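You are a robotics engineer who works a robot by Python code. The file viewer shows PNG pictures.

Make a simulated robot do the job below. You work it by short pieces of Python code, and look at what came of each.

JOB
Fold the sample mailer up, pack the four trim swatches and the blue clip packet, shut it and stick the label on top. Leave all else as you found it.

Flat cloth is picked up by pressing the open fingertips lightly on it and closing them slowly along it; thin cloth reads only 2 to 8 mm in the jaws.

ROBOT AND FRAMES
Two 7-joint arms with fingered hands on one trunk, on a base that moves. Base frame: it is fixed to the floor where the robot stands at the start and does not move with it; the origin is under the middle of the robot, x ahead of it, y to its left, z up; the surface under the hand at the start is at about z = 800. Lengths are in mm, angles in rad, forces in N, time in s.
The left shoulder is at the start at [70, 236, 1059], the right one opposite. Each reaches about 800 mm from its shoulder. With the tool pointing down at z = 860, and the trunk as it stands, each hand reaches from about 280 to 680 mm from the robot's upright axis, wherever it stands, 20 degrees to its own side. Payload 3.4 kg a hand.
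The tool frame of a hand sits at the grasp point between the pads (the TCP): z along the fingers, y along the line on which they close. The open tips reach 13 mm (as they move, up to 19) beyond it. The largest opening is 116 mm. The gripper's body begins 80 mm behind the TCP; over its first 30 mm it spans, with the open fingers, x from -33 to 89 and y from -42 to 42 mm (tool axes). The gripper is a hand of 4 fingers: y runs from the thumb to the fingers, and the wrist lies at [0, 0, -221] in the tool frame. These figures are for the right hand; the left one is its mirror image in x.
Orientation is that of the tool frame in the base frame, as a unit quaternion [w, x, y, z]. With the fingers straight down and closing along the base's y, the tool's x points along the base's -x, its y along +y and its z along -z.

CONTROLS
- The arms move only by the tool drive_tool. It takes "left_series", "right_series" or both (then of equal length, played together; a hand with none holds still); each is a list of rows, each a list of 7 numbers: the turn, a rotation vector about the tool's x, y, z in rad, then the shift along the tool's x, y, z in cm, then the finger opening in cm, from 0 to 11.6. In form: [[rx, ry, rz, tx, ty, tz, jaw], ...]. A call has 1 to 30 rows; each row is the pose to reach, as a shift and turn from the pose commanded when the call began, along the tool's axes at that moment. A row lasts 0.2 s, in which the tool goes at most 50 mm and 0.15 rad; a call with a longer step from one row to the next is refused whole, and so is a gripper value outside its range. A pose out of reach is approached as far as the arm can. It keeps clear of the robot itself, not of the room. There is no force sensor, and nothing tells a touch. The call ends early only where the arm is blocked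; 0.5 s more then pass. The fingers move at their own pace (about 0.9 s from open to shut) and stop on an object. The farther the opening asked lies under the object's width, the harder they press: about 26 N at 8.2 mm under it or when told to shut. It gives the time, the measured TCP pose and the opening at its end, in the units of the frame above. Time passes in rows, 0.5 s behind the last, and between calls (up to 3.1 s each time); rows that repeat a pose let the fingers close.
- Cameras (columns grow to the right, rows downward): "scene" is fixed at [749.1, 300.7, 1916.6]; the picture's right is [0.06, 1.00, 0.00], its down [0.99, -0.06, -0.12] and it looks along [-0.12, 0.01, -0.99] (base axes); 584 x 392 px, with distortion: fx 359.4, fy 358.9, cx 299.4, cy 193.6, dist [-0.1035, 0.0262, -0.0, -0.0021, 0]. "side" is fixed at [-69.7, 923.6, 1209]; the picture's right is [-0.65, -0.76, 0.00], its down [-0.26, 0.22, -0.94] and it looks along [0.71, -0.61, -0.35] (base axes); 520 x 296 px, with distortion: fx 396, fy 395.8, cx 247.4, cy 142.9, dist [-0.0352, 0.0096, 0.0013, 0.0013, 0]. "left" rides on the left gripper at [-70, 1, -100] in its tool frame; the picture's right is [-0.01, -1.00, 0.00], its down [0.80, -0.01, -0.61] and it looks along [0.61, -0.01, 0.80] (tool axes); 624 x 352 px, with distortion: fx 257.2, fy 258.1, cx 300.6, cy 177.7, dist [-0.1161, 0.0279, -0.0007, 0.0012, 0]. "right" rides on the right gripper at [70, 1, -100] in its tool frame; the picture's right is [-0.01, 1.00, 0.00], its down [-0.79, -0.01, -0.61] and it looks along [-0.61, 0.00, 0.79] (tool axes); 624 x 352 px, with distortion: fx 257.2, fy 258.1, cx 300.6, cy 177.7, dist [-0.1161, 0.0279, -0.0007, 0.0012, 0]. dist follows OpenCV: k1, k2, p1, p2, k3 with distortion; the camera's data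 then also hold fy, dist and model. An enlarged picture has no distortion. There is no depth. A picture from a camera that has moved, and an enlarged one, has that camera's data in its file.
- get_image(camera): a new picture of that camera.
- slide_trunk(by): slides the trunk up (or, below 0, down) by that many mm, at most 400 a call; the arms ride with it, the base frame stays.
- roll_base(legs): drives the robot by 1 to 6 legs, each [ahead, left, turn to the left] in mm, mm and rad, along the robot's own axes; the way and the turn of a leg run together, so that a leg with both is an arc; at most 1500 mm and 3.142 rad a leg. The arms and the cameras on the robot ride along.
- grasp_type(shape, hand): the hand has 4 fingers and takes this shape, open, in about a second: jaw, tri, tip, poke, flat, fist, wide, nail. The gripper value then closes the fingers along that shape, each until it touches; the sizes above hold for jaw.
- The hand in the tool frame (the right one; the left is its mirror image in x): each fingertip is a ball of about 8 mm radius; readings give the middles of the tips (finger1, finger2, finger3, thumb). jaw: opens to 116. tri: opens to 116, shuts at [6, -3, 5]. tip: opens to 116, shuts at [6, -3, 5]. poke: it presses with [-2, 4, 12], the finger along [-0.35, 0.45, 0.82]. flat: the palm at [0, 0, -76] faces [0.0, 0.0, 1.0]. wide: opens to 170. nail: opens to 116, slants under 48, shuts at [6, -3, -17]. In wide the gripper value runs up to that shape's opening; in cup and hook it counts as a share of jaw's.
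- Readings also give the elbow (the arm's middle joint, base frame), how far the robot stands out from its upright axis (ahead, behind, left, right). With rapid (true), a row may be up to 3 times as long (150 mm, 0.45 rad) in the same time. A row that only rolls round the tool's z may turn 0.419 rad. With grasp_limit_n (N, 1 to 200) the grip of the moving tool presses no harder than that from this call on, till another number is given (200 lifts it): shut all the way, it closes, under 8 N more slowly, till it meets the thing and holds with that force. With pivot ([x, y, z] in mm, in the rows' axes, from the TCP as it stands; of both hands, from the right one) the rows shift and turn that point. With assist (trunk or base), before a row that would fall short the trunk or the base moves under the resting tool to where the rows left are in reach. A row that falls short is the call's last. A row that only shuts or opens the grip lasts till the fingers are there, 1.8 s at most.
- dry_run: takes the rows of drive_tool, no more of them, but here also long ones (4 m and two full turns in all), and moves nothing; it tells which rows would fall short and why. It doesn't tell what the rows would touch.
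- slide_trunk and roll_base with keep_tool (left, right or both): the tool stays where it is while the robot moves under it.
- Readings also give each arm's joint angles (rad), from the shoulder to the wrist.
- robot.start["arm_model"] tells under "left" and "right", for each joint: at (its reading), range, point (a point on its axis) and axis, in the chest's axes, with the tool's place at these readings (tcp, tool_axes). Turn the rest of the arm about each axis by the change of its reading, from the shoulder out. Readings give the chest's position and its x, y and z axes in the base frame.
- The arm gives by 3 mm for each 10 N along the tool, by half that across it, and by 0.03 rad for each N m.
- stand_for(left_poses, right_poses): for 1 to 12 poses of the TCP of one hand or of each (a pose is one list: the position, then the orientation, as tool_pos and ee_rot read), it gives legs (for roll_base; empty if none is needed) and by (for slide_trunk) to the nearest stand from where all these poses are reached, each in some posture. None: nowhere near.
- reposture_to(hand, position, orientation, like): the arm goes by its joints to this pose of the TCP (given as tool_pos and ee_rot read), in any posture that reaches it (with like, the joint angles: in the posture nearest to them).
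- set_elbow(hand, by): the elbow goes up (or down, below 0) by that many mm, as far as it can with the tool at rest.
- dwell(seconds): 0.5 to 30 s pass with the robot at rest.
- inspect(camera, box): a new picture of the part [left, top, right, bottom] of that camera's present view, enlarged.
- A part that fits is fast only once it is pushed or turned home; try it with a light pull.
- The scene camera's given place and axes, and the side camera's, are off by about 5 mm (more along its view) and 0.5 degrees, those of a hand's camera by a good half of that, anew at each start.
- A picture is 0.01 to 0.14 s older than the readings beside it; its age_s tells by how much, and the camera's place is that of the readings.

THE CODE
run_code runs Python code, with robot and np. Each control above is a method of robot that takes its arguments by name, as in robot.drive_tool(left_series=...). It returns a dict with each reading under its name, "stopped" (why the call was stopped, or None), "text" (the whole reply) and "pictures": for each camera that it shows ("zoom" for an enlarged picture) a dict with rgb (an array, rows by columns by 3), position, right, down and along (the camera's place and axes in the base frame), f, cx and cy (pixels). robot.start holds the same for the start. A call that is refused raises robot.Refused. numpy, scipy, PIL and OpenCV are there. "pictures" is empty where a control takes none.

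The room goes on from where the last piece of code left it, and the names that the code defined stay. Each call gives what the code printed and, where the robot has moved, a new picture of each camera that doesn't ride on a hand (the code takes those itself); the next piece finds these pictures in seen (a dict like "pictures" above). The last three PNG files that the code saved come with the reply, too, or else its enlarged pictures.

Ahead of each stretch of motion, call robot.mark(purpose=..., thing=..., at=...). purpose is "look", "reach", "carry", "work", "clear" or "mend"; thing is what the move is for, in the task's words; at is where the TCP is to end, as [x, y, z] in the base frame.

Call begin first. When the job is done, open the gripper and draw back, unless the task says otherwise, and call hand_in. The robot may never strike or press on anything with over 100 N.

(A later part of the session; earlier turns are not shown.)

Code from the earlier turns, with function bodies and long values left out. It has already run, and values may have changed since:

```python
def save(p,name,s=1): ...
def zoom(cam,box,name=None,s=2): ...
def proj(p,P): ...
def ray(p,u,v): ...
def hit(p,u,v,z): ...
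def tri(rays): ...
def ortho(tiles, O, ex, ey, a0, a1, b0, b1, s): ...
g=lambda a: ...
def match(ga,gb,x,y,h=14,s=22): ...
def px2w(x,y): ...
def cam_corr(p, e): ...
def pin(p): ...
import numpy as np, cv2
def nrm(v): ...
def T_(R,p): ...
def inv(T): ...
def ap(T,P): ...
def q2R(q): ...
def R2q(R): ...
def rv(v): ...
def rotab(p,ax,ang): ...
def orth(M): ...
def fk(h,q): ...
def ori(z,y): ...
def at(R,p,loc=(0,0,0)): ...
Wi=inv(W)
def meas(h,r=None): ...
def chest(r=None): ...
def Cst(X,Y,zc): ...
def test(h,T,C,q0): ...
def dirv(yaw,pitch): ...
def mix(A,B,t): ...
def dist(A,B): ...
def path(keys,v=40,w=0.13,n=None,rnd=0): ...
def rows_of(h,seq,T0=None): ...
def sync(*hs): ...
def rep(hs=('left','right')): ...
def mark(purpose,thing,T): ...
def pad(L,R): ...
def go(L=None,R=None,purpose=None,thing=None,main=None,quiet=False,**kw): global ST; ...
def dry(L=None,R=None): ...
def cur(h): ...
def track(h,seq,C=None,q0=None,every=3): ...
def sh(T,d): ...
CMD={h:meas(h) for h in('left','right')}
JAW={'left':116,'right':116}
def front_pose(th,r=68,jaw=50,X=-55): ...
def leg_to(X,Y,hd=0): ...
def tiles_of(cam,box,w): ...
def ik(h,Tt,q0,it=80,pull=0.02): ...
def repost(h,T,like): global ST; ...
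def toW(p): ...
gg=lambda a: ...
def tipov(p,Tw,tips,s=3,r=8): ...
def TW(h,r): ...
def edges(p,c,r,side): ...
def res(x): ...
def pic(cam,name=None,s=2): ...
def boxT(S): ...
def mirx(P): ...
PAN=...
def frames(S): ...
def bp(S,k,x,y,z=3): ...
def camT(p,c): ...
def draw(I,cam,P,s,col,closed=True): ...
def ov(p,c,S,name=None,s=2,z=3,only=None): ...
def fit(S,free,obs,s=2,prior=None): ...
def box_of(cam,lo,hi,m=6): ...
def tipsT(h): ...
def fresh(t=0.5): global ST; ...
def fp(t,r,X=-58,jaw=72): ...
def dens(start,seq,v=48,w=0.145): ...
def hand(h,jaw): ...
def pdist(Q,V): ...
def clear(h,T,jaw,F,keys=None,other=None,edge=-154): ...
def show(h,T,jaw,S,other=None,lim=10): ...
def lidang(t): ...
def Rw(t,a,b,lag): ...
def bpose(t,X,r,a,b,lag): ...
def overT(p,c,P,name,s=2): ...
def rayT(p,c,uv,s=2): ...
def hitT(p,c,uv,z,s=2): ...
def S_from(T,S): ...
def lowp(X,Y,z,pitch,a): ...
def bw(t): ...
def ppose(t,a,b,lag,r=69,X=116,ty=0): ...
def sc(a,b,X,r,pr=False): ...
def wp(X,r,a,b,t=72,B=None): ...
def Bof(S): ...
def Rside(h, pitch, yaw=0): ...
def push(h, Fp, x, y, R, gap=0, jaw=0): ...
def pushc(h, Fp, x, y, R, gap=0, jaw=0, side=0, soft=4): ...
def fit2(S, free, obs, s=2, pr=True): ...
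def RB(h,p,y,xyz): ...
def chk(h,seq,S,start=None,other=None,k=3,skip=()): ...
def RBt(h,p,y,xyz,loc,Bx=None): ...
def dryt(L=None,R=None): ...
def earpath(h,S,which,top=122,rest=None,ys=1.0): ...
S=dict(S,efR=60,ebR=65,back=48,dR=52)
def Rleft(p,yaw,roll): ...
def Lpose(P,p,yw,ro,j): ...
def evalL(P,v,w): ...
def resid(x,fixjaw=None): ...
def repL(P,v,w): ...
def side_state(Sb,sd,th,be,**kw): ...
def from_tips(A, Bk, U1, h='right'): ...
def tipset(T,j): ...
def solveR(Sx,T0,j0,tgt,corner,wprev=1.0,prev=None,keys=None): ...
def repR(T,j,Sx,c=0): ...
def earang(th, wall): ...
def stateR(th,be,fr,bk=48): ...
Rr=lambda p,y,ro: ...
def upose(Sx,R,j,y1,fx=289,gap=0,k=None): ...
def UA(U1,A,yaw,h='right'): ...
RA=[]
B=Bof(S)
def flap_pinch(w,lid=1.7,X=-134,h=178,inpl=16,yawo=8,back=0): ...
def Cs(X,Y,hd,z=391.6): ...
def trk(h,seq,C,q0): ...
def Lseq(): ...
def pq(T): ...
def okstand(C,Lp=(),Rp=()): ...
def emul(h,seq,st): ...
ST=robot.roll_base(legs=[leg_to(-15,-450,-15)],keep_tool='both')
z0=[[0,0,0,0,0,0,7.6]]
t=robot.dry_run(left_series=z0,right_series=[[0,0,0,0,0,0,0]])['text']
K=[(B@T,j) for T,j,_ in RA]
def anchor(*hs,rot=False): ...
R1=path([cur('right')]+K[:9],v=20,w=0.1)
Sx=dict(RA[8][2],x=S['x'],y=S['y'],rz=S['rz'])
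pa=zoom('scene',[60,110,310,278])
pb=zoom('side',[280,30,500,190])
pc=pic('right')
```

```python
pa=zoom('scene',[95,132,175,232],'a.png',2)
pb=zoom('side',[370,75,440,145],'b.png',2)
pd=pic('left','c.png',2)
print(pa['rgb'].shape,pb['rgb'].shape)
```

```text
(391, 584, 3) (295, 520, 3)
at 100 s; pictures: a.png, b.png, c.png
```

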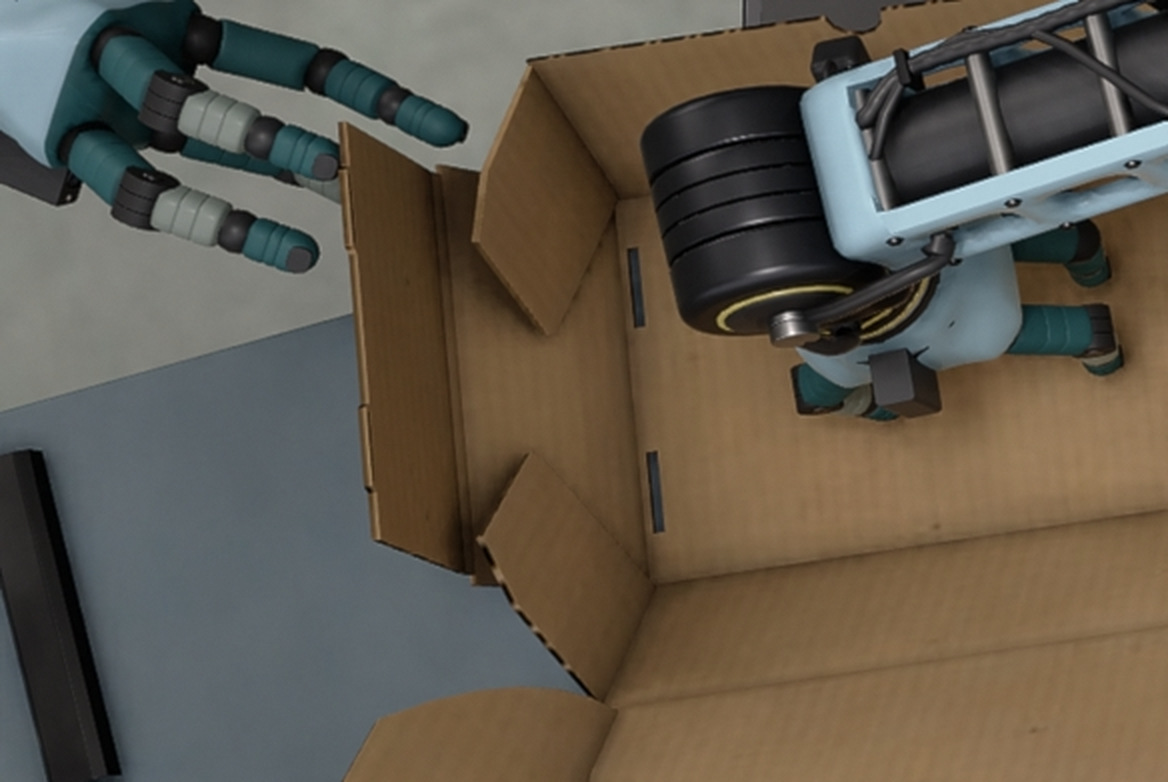

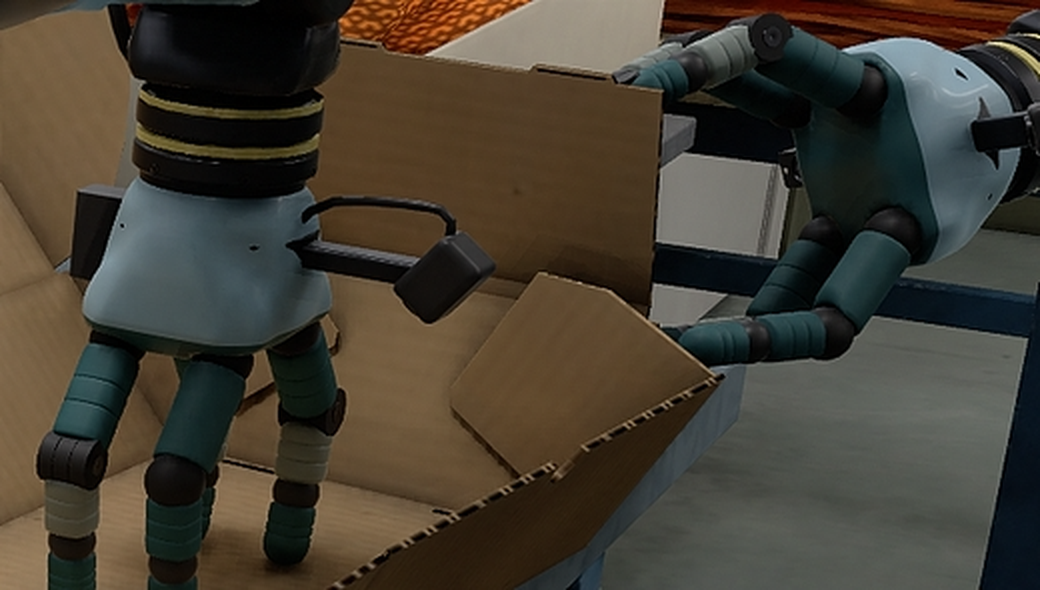

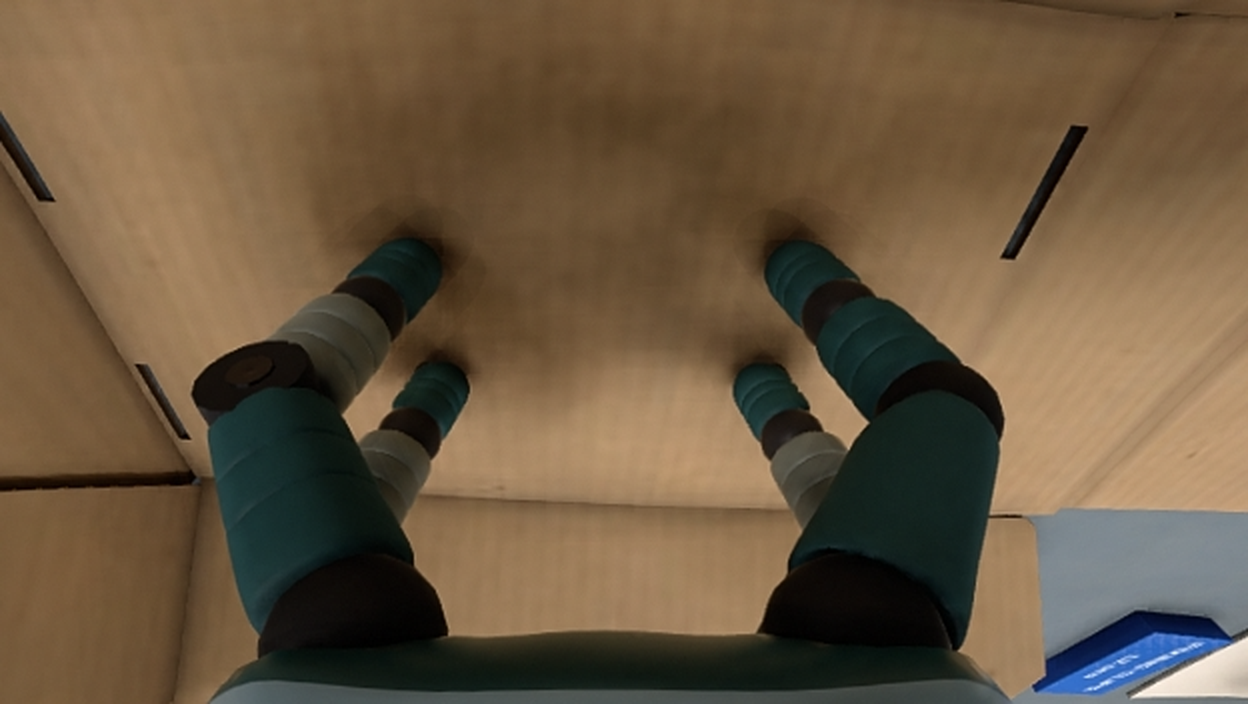

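```python
obs=[(pa,'scene','front',128,-165,3,(531,64)),(pa,'scene','efR',204.5,-147,3,(476,243)),(pa,'scene','efR',204.5,-87,3,(548,335)),(pa,'scene','ebR',204.5,87,3,(528,454)),(pa,'scene','ebR',204.5,147,3,(482,541)),
(pa,'scene','iR',301.5,-76,3,(347,124)),(pa,'scene','iR',301.5,76,3,(380,540)),(pa,'scene','oR',214,-83,3,(441,167)),(pa,'scene','oR',214,83,3,(474,584)),
(pb,'side','iR',301.5,-76,3,(659,93)),(pb,'side','efR',204.5,-147,3,(539,274)),(pb,'side','efR',204.5,-87,3,(451,405)),(pb,'side','front',128,-165,3,(716,376)),(pb,'side','efR',180,-159,3,(607,291)),
(pc,'right','iR',301.5,-76,0,(864,178)),(pc,'right','oR',214,-83,0,(487,251)),(pc,'right','front',128,-165,0,(372,68))]
Sy=dict(Sx,oR=62,sR=20,iR=5,front=60,efR=66,ebR=66)
Sy=fit2(Sy,['front','efR','ebR','oR','sR','iR','back'],obs)
ov(pa,'scene',Sy,'a.png',2);ov(pb,'side',Sy,'b.png',2);ov(pc,'right',Sy,'c.png',2)
print(ap(inv(frames(Sy)['iR']),tipsT('right')).round(1));print(ap(inv(B),tipsT('right')).round(1))
```

```text
{'front': 62.6, 'efR': 75.9, 'ebR': 72.4, 'oR': 69.3, 'sR': 8.3, 'iR': 18.6, 'back': 47.8} err [2.3 0.7 1.2 0.7 0.6 2.  0.6 3.5 3.5 1.2 0.1 2.9 2.  0.8 2.  5.2 3.6]
[[296.9 -62.3  -9. ]
 [277.  -35.  -27.4]
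 [192.3 -68.5 -19.1]
 [206.3 -97.8   0.6]]
[[164.5 -62.3 162.1]
 [185.  -35.  144.3]
 [186.  -68.5  59.2]
 [164.8 -97.8  71. ]]
at 100 s; pictures: a.png, b.png, c.png
```

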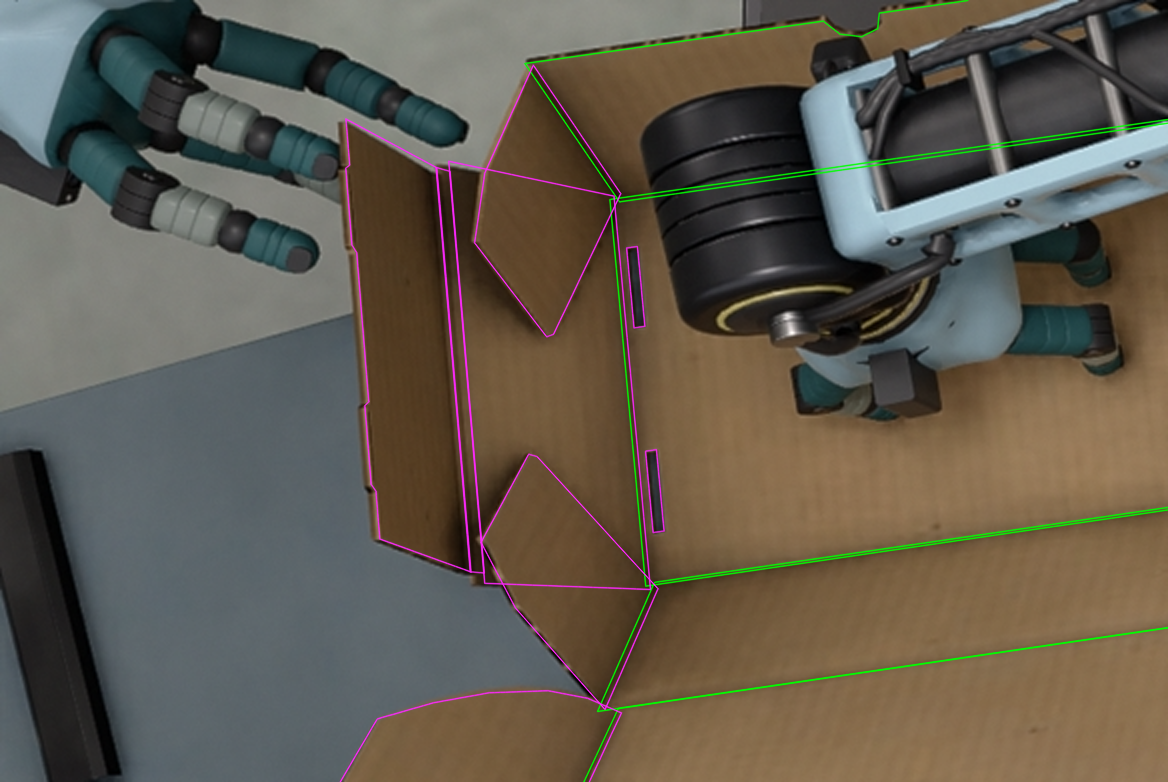

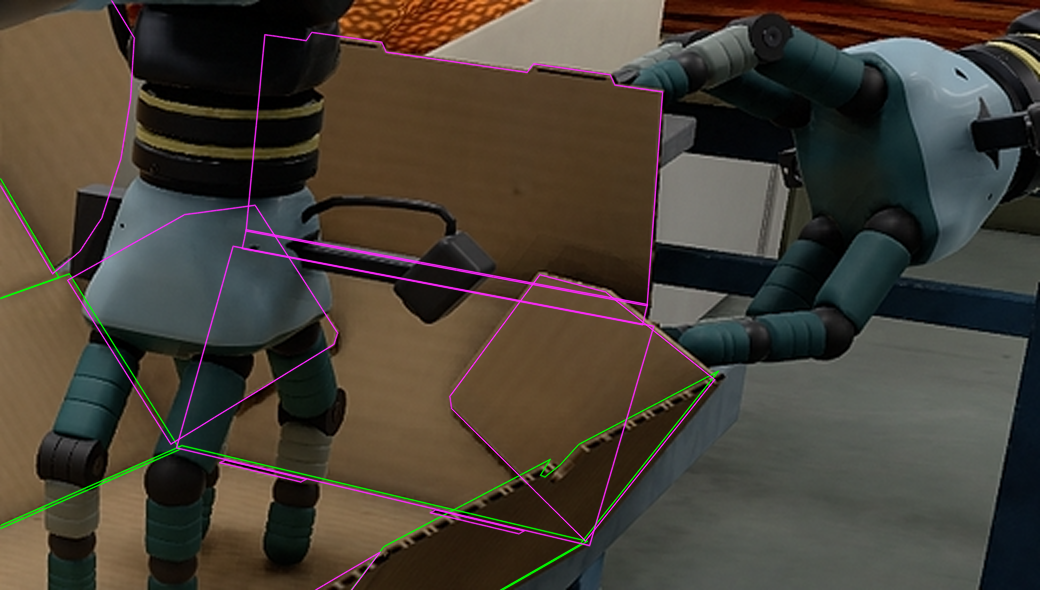

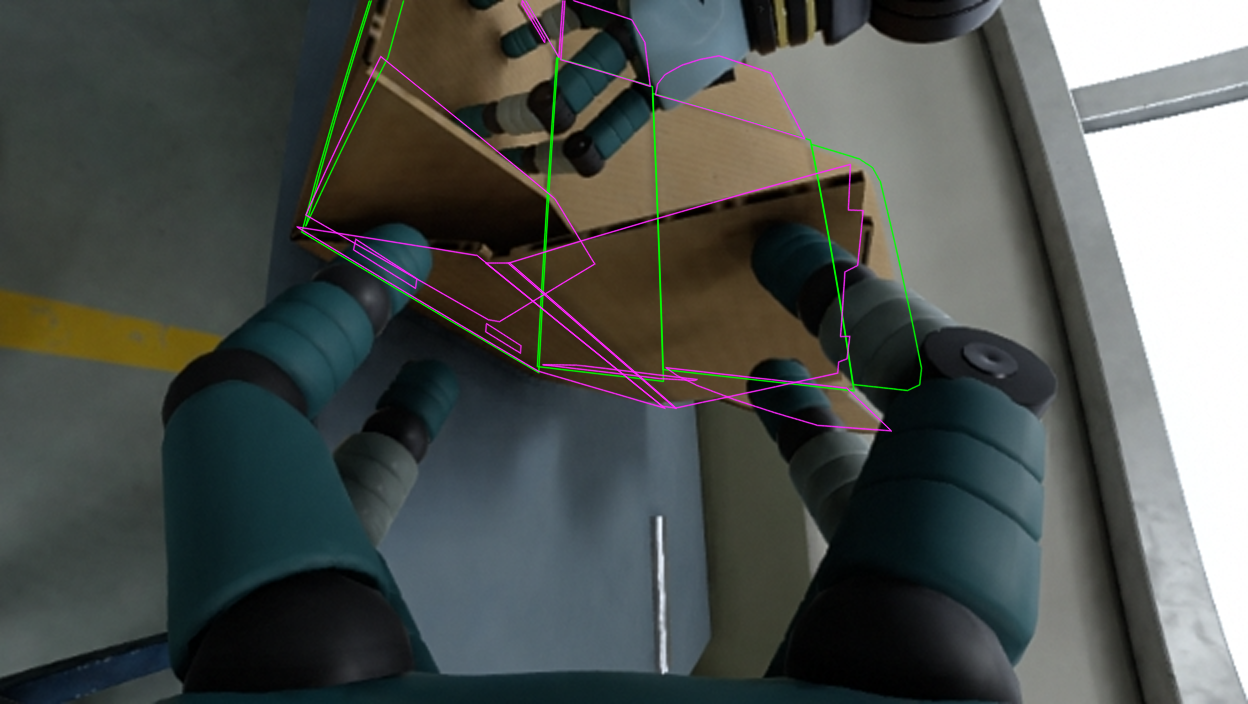

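```python
from scipy.optimize import brentq
def UAB(U1,A,Bx,h='right'):
    m=1 if h=='right' else -1
    def f(yw):
        T,j=UA(U1,A,yw,h);return m*ap(T,[-19*m,-j/2-8,5])[0]-abs(Bx)
    return UA(U1,A,brentq(f,-30,80),h)
def st2(th,be,fr,bk=48):
    Sx=stateR(th,be,fr,bk);Sx['sR']=be*0.35;Sx['iR']=be*0.65;return Sx
RC=[]
for th,be,fr,U1,A,Bx in((73,28,61,(154,-63,154),(158,-107,56),171),(80,28,60,(137,-65,152),(146,-113,42),151),(89,28,60,(114,-66,148),(139,-115,33),143),(90,36,60,(102,-66,144),(128,-113,31.5),142.5),(90,42,64,(95,-64,140),(120,-107,33),142.5),(90,44,78,(92,-54,140),(118.5,-101,44),142.5),(90,46,90,(89,-41,140),(118,-92,62),142.5)):
    T,j=UAB(U1,A,Bx);Sx=st2(th,be,fr);RC.append((T,j,Sx));print(th,be,fr,end=' ');repR(T,j,Sx)
R2=path([cur('right')]+[(B@T,j) for T,j,_ in RC],v=11,w=0.07);print(len(R2),dryt(R=R2))
```

```text
73 28 61 c0 TCP [167. -70.  99.] jaw 91 pitch 10 yaw 18 tips [[154, -63, 154], [167, -30, 140], [158, -107, 56], [171, -74, 42]] {'iR': (1, 'c+0')}
80 28 60 c0 TCP [149. -72.  90.] jaw 104 pitch 7 yaw 5 tips [[137, -65, 152], [142, -30, 137], [146, -113, 42], [151, -78, 27]] {'oR': (5, 'b-0'), 'iR': (1, 'c+0')}
89 28 60 c0 TCP [133. -73.  85.] jaw 111 pitch 13 yaw 1 tips [[114, -66, 148], [118, -31, 134], [139, -115, 33], [143, -80, 19]] {'efR': (6, 'b-0'), 'oR': (2, 'b-0'), 'iR': (-2, 'b+0')}
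90 36 60 c0 TCP [127. -74.  84.] jaw 109 pitch 19 yaw 18 tips [[102, -66, 144], [116, -33, 133], [128, -113, 31], [142, -80, 21]] {'front': (3, 'c-0'), 'efR': (3, 'c-0'), 'oR': (2, 'b-0'), 'iR': (-1, 'c+0')}
90 42 64 c0 TCP [123. -73.  85.] jaw 102 pitch 22 yaw 33 tips [[95, -64, 140], [118, -34, 133], [120, -107, 33], [143, -77, 26]] {'front': (0, 'c-0'), 'efR': (1, 'c-1'), 'oR': (2, 'b-0'), 'iR': (-3, 'c+0')}
90 44 78 c0 TCP [121. -66.  91.] jaw 94 pitch 27 yaw 34 tips [[92, -54, 140], [116, -25, 133], [118, -101, 44], [142, -72, 37]] {'front': (1, 'c-0'), 'efR': (4, 'c-0'), 'oR': (2, 'b-0'), 'iR': (-3, 'c+0')}
90 46 90 c0 TCP [119. -55.  99.] jaw 82 pitch 34 yaw 32 tips [[89, -41, 140], [114, -13, 131], [118, -92, 62], [142, -64, 53]] {'front': (1, 'c-0'), 'efR': (5, 'c-0'), 'oR': (2, 'b-0'), 'iR': (-2, 'c+0')}
20 every row is in reach
at 100 s; pictures: scene, side
```

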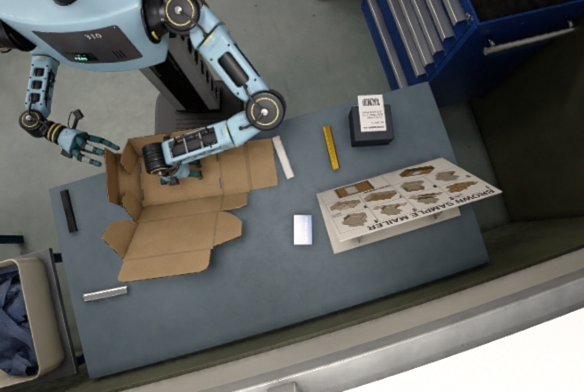

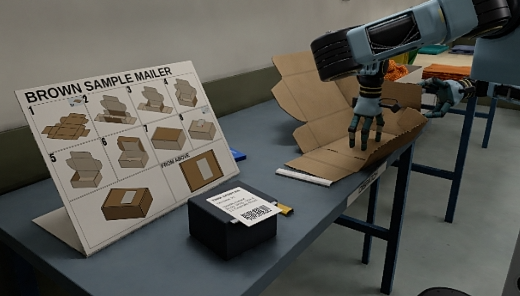

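```python
RC=[]
for th,be,fr,U1,A,Bx in((73,28,61,(154,-63,154),(158,-105,60),172),(81,28,60,(137,-65,152),(146,-110,52),151),(90,28,60,(115,-66,148),(141,-113,40),143)):
    T,j=UAB(U1,A,Bx);Sx=st2(th,be,fr);RC.append((T,j,Sx));print(th,be,fr,end=' ');repR(T,j,Sx)
R2=path([cur('right')]+[(B@T,j) for T,j,_ in RC],v=11,w=0.07)
go(R=R2,purpose='work',thing='right side wall of the sample mailer')
def full(Sx): return dict(Sx,x=S['x'],y=S['y'],rz=S['rz'])
Sx=full(Sx)
pa=zoom('scene',[95,132,175,232]);ov(pa,'scene',Sx,'a.png',2)
pb=zoom('side',[370,75,440,145]);ov(pb,'side',Sx,'b.png',2)
pc=pic('right');ov(pc,'right',Sx,'c.png',2)
print(ap(inv(B),tipsT('right')).round(1))
```

```text
73 28 61 c0 TCP [168. -69. 101.] jaw 87 pitch 11 yaw 19 tips [[154, -63, 154], [168, -31, 140], [158, -105, 60], [172, -73, 46]] {'iR': (1, 'c+0')}
81 28 60 c0 TCP [149. -71.  95.] jaw 94 pitch 7 yaw 5 tips [[137, -65, 152], [142, -30, 137], [146, -110, 52], [151, -75, 37]] {'oR': (4, 'b-0'), 'iR': (3, 'b+0')}
90 28 60 c0 TCP [134. -72.  88.] jaw 105 pitch 13 yaw -2 tips [[115, -66, 148], [117, -31, 133], [141, -113, 40], [143, -78, 25]] {'front': (6, 'c-0'), 'oR': (2, 'b-0'), 'iR': (-2, 'b+0')}
t 102.0 rows 9
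left at [-41.  -67.6  14.7] off [-0.1 -0.5  7.8] 0.006 gap 73.7 q [ 1.1   0.77 -1.59  2.05  1.11 -1.42 -0.07] tips [[-19, 46, 5], [18, 44, 6], [19, -46, 5], [-18, -47, 5]]
right at [  99.9 -162.6   86.7] off [-0.3 -1.7 -1. ] 0.006 gap 106.4 q [-0.21  0.3  -0.13  1.94 -1.54  1.53  2.1 ] tips [[19, 60, 5], [-19, 63, 5], [-19, -60, 5], [19, -61, 5]]
[[ 114.7  -67.9  146.4]
 [ 116.6  -31.9  135. ]
 [ 143.1  -79.6   24.1]
 [ 141.5 -115.    37.9]]
at 102 s; pictures: scene, side, a.png, b.png, c.png
```

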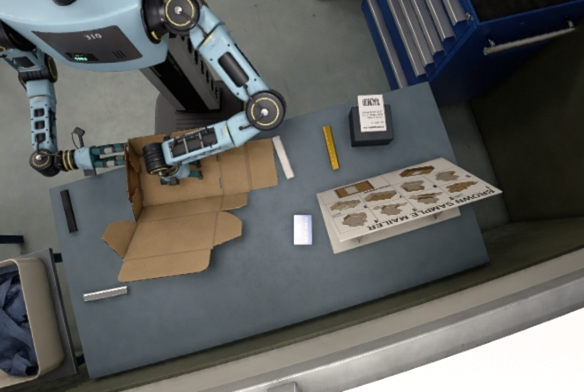

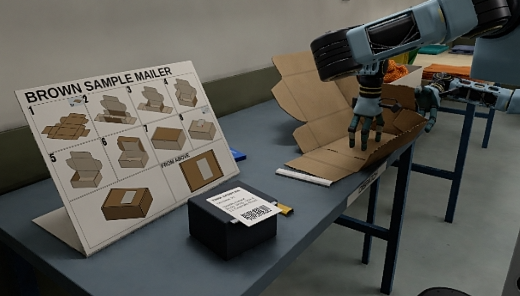

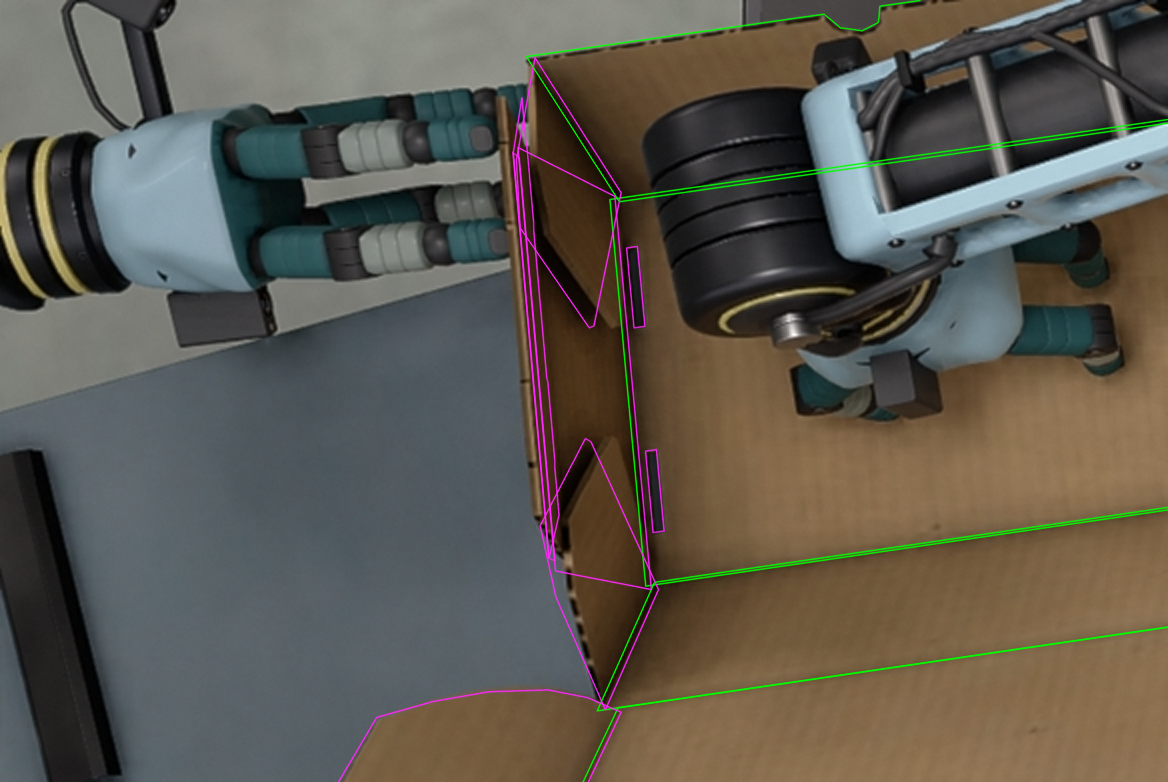

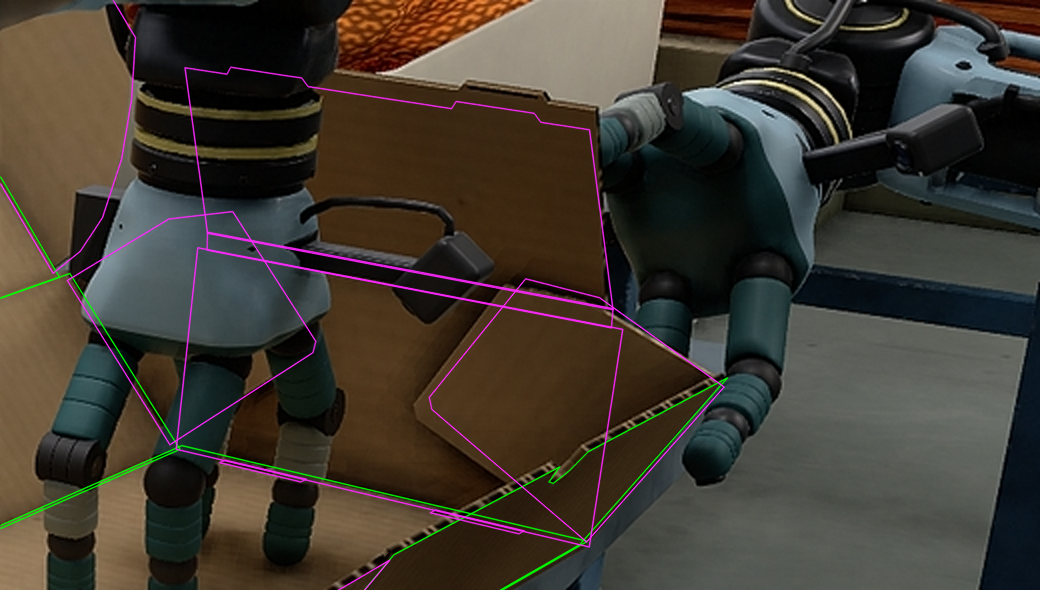

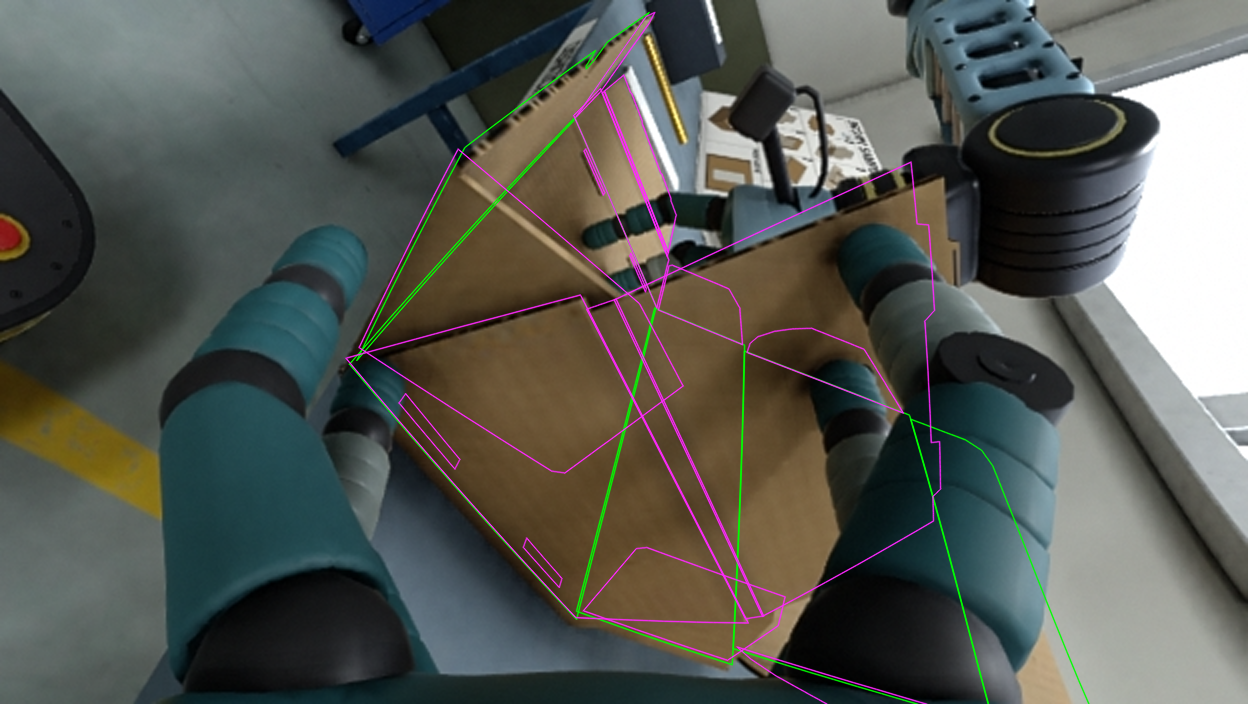

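```python
obs=[(pa,'scene','front',128,-165,3,(532,63)),(pa,'scene','efR',204.5,-87,3,(614,328)),(pa,'scene','ebR',204.5,87,3,(611,437)),(pa,'scene','ebR',204.5,147,3,(569,529)),
(pa,'scene','iR',301.5,-76,3,(507,98)),(pa,'scene','iR',301.5,76,3,(543,515)),
(pb,'side','iR',301.5,-76,3,(597,108)),(pb,'side','efR',204.5,-147,3,(507,287)),(pb,'side','efR',204.5,-87,3,(415,412)),(pb,'side','front',128,-165,3,(718,377)),
(pc,'right','iR',301.5,-76,0,(943,178)),(pc,'right','oR',214,-83,0,(582,299)),(pc,'right','front',128,-165,0,(461,168))]
Sy=fit2(dict(Sx,efR=96,ebR=96),['front','efR','ebR','oR','sR','iR'],obs)
print(ap(inv(frames(Sy)['iR']),tipsT('right')).round(1));print(ap(inv(frames(Sy)['oR']),tipsT('right')).round(1))
ov(pc,'right',Sy,'c.png',2)
```

```text
{'front': 62.2, 'efR': 96.4, 'ebR': 97.5, 'oR': 92.2, 'sR': 20.1, 'iR': -1.7} err [2.6 0.7 1.  2.2 1.4 1.  2.7 0.6 0.9 1.9 2.6 1.2 4.2]
[[ 277.3  -67.9   -7.9]
 [ 265.9  -31.9   -5.6]
 [ 152.8  -79.6    8.5]
 [ 166.3 -115.     5.1]]
[[ 277.   -67.9   12.7]
 [ 265.4  -31.9   11.3]
 [ 153.6  -79.6  -11. ]
 [ 167.5 -115.    -9.9]]
at 102 s; pictures: c.png
```

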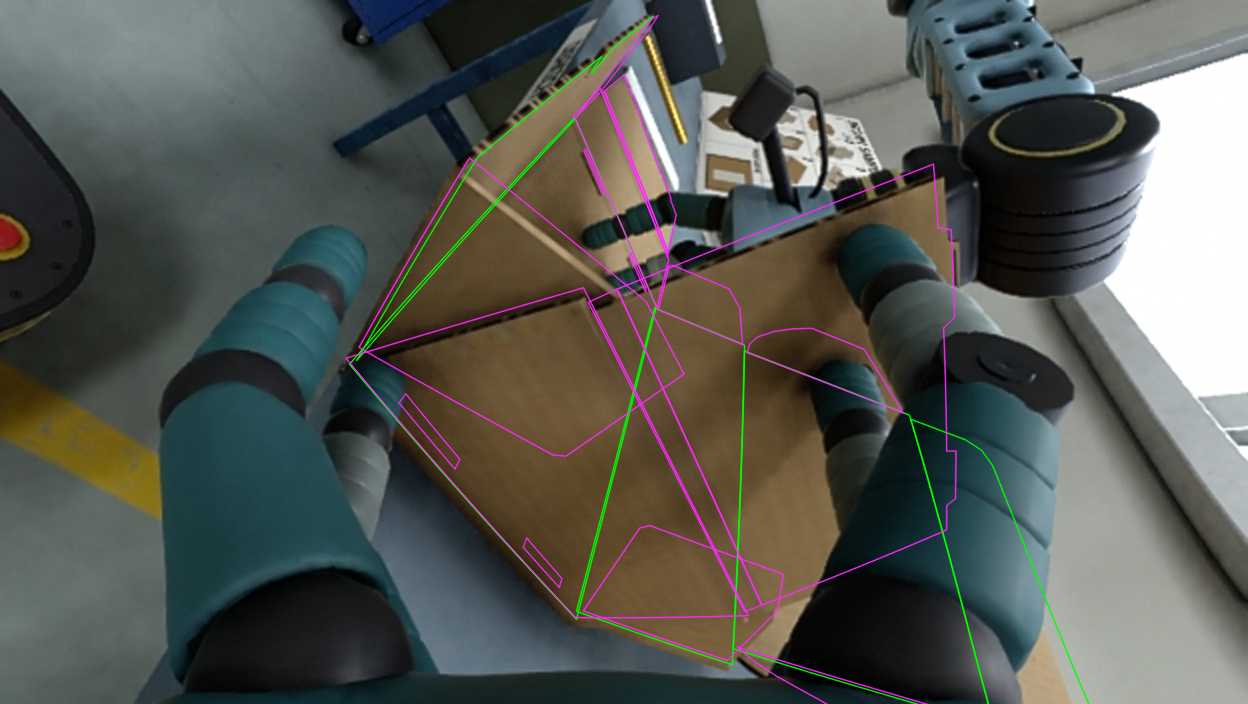

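```python
def st2(th,be,fr,bk=48):
    Sx=stateR(th,be,fr,bk);Sx['sR']=be*0.55;Sx['iR']=be*0.45;return Sx
RC=[]
for th,be,fr,U1,A,Bx in((90,33,62,(104,-65,145),(129.5,-115,35),143.5),(90,42,62,(94,-64,140.5),(119.5,-111,36),143.5),(90,44,77,(91,-54,140),(118.5,-102,46),143),(90,46,90,(89,-41,140),(118,-92,62),143)):
    T,j=UAB(U1,A,Bx);Sx=st2(th,be,fr);RC.append((T,j,Sx));print(th,be,fr,end=' ');repR(T,j,Sx)
R2=path([cur('right')]+[(B@T,j) for T,j,_ in RC],v=8,w=0.07);print(len(R2),dryt(R=R2))
go(R=R2,purpose='work',thing='right side wall of the sample mailer')
Sx=full(Sx)
pa=zoom('scene',[95,132,175,232]);ov(pa,'scene',Sx,'a.png',2)
pb=zoom('side',[370,75,440,145]);ov(pb,'side',Sx,'b.png',2)
pc=pic('right');ov(pc,'right',Sx,'c.png',2)
print(ap(inv(B),tipsT('right')).round(1))
```

```text
90 33 62 c0 TCP [128. -75.  86.] jaw 107 pitch 19 yaw 16 tips [[104, -65, 145], [118, -32, 133], [130, -115, 35], [144, -82, 23]] {'front': (4, 'c-0'), 'efR': (4, 'c-0'), 'oR': (3, 'b-0'), 'iR': (-1, 'c+0')}
90 42 62 c0 TCP [122. -76.  87.] jaw 101 pitch 25 yaw 35 tips [[94, -64, 140], [118, -35, 133], [120, -111, 36], [144, -82, 29]] {'front': (0, 'c-0'), 'efR': (2, 'c-1'), 'oR': (2, 'b-0'), 'iR': (-2, 'c+0')}
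90 44 77 c0 TCP [121. -66.  92.] jaw 93 pitch 28 yaw 35 tips [[91, -54, 140], [116, -26, 133], [118, -102, 46], [143, -74, 39]] {'front': (0, 'c-0'), 'efR': (4, 'c-1'), 'oR': (2, 'b-0'), 'iR': (-2, 'c+0')}
90 46 90 c0 TCP [119. -55. 100.] jaw 82 pitch 34 yaw 34 tips [[89, -41, 140], [114, -14, 131], [118, -92, 62], [143, -65, 53]] {'front': (1, 'c-0'), 'efR': (5, 'c-0'), 'oR': (2, 'b-0'), 'iR': (-1, 'c+0')}
13 every row is in reach
t 105.2 rows 13
left at [-41.1 -66.4  14.5] off [-0.3  0.7  7.6] 0.008 gap 78.8 q [ 1.1   0.77 -1.59  2.04  1.12 -1.42 -0.07] tips [[-19, 46, 5], [19, 50, 4], [19, -46, 4], [-18, -48, 4]]
right at [  89.5 -145.    98. ] off [ 1.3 -2.5 -1.5] 0.009 gap 29.5 q [-0.54  0.1  -0.24  2.48 -2.46  1.26  2.56] tips [[19, 13, 1], [-19, 12, 1], [-20, -9, 0], [20, -24, 4]]
[[104.2 -64.1 111.6]
 [129.5 -37.1 102.4]
 [136.4 -47.9  86.3]
 [112.9 -82.4  81. ]]
at 107 s; pictures: scene, side, a.png, b.png, c.png
```

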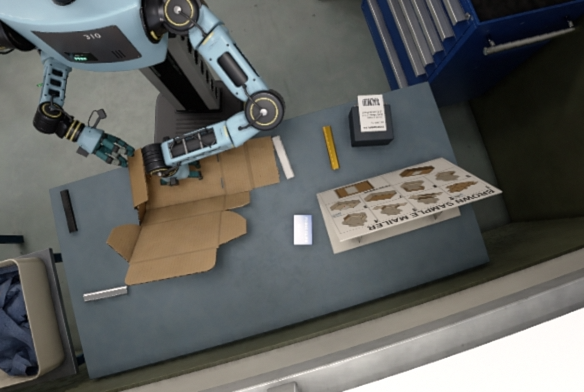

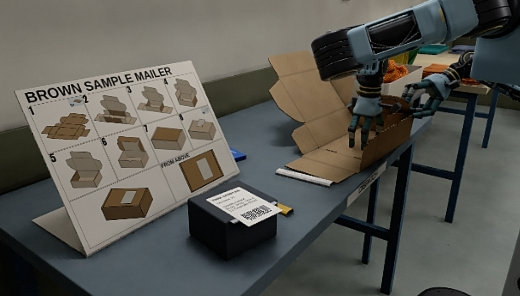

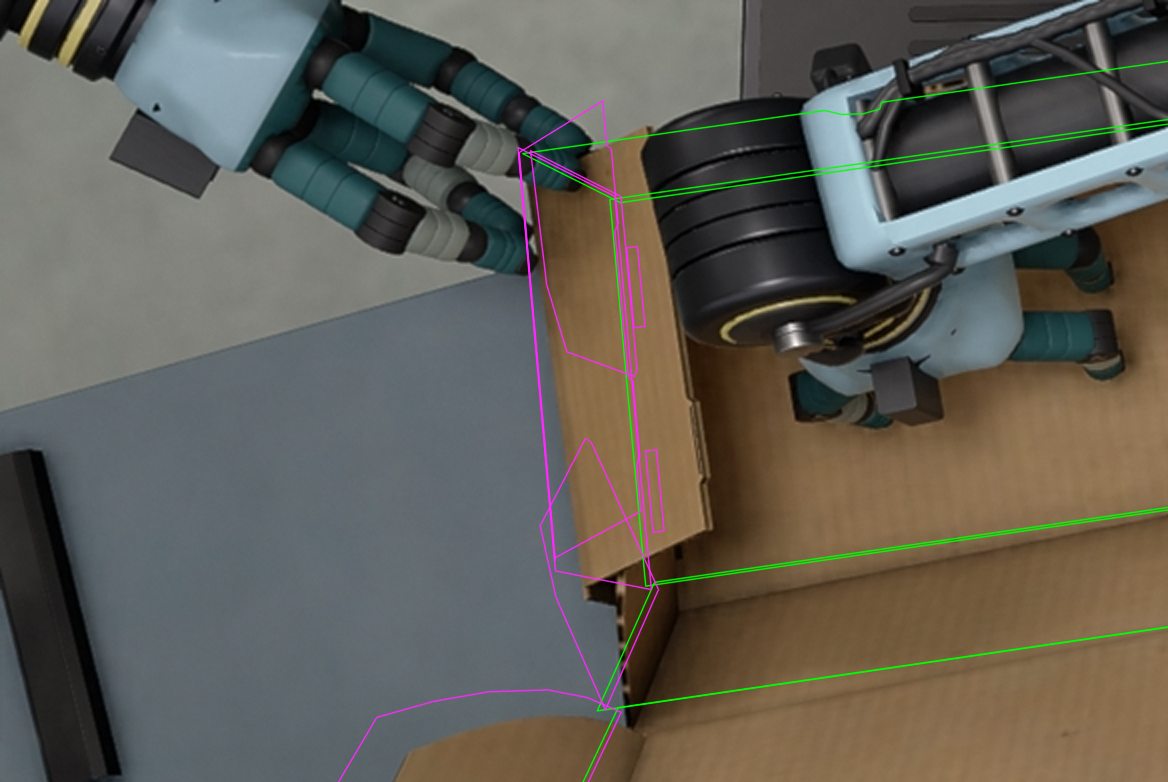

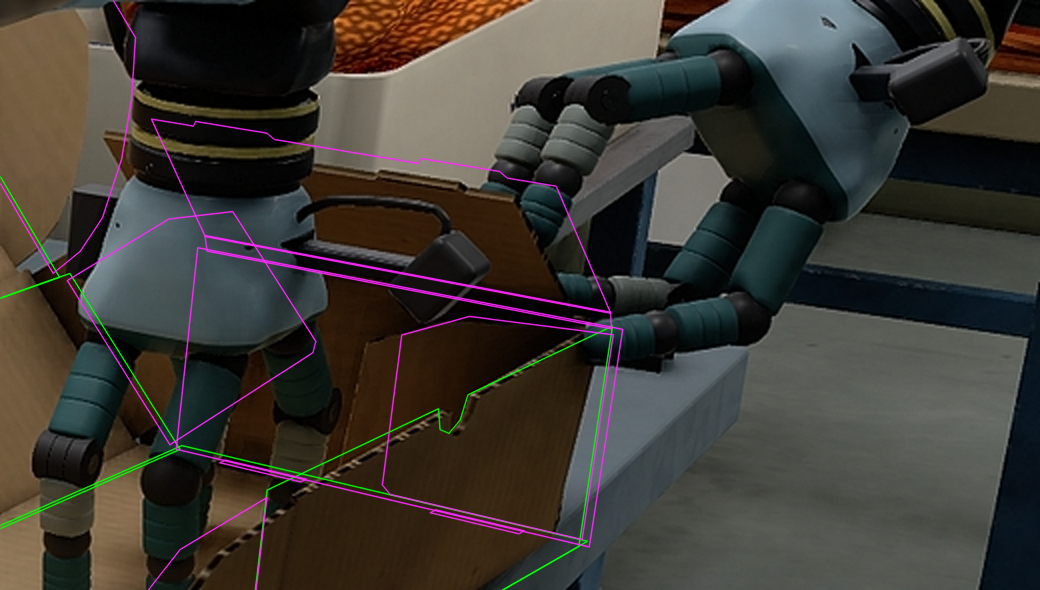

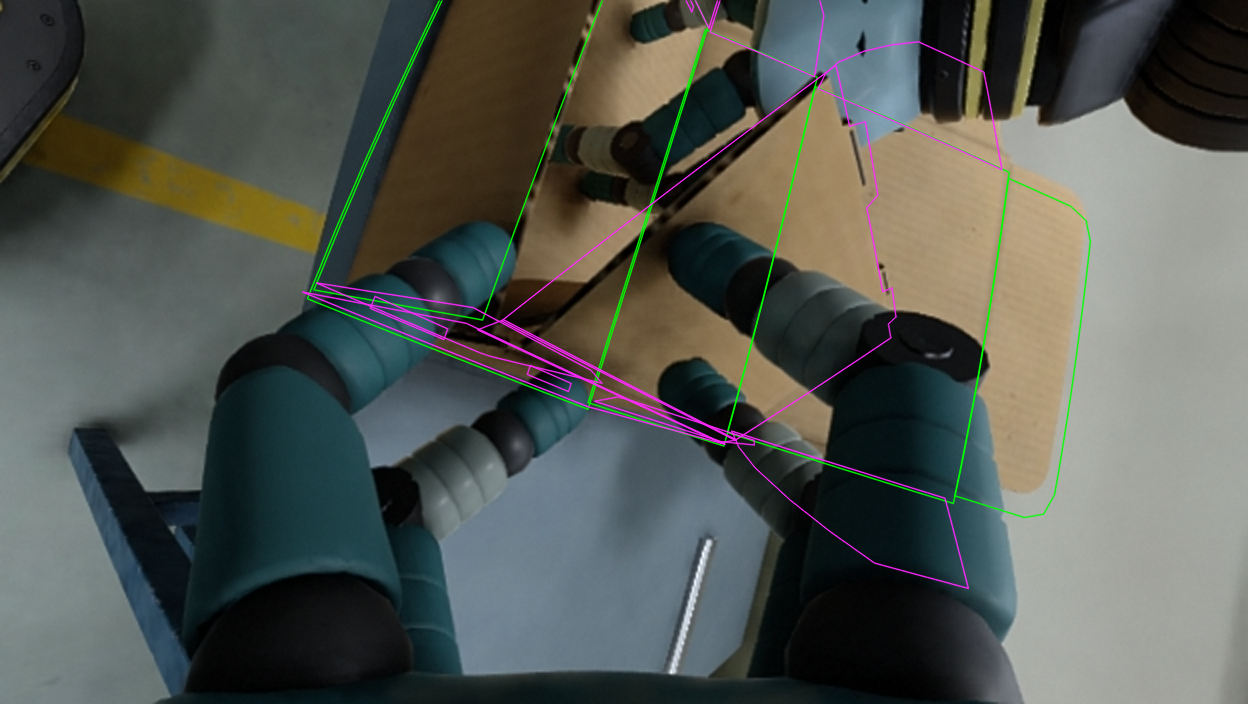

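```python
pa2=zoom('scene',[70,110,320,290],'a.png',2)
pb2=zoom('side',[270,40,450,190],'b.png',2)
pd=pic('left','c.png',2)
print(ST['text'][:1500])
```

```text
time_s: 105.2
left_tool_pos: [529.6, -43.7, 816.0]
left_ee_rot: [0.0, 0.997, 0.079, -0.004]
left_finger_gap: 78.8
left_shape: jaw
left_fingertips: [[-18.6, 46.5, 4.7], [18.8, 49.5, 4.5], [19.0, -46.0, 4.0], [-17.8, -47.5, 4.5]]
left_joint angles: [1.103, 0.77, -1.588, 2.035, 1.121, -1.421, -0.073]
left_elbow: [439.5, 241.9, 1095.2]
right_tool_pos: [481.8, -188.4, 899.5]
right_ee_rot: [0.055, 0.33, 0.819, 0.466]
right_finger_gap: 29.5
right_shape: jaw
right_fingertips: [[18.9, 12.6, 1.0], [-19.3, 11.5, 1.1], [-19.5, -9.0, 0.4], [19.7, -24.0, 3.7]]
right_joint angles: [-0.541, 0.098, -0.237, 2.477, -2.456, 1.26, 2.559]
right_elbow: [106.2, -406.4, 942.5]
right joints allow a turn about the tool's z of: [0.524, -6.283]
trunk travel left (down, up): [-699.0, 241.0]
robot x, y, heading: [164.5, -155.3, -0.035]
stands out: [409.0, 263.0, 465.0, 315.0]
chest position: [161.6, -155.1, 1193.0]
chest axes: [[0.9993, -0.0369, 0.0005], [0.0369, 0.9993, 0.0012], [-0.0006, -0.0012, 1.0]]
at 107 s; pictures: a.png, b.png, c.png
```

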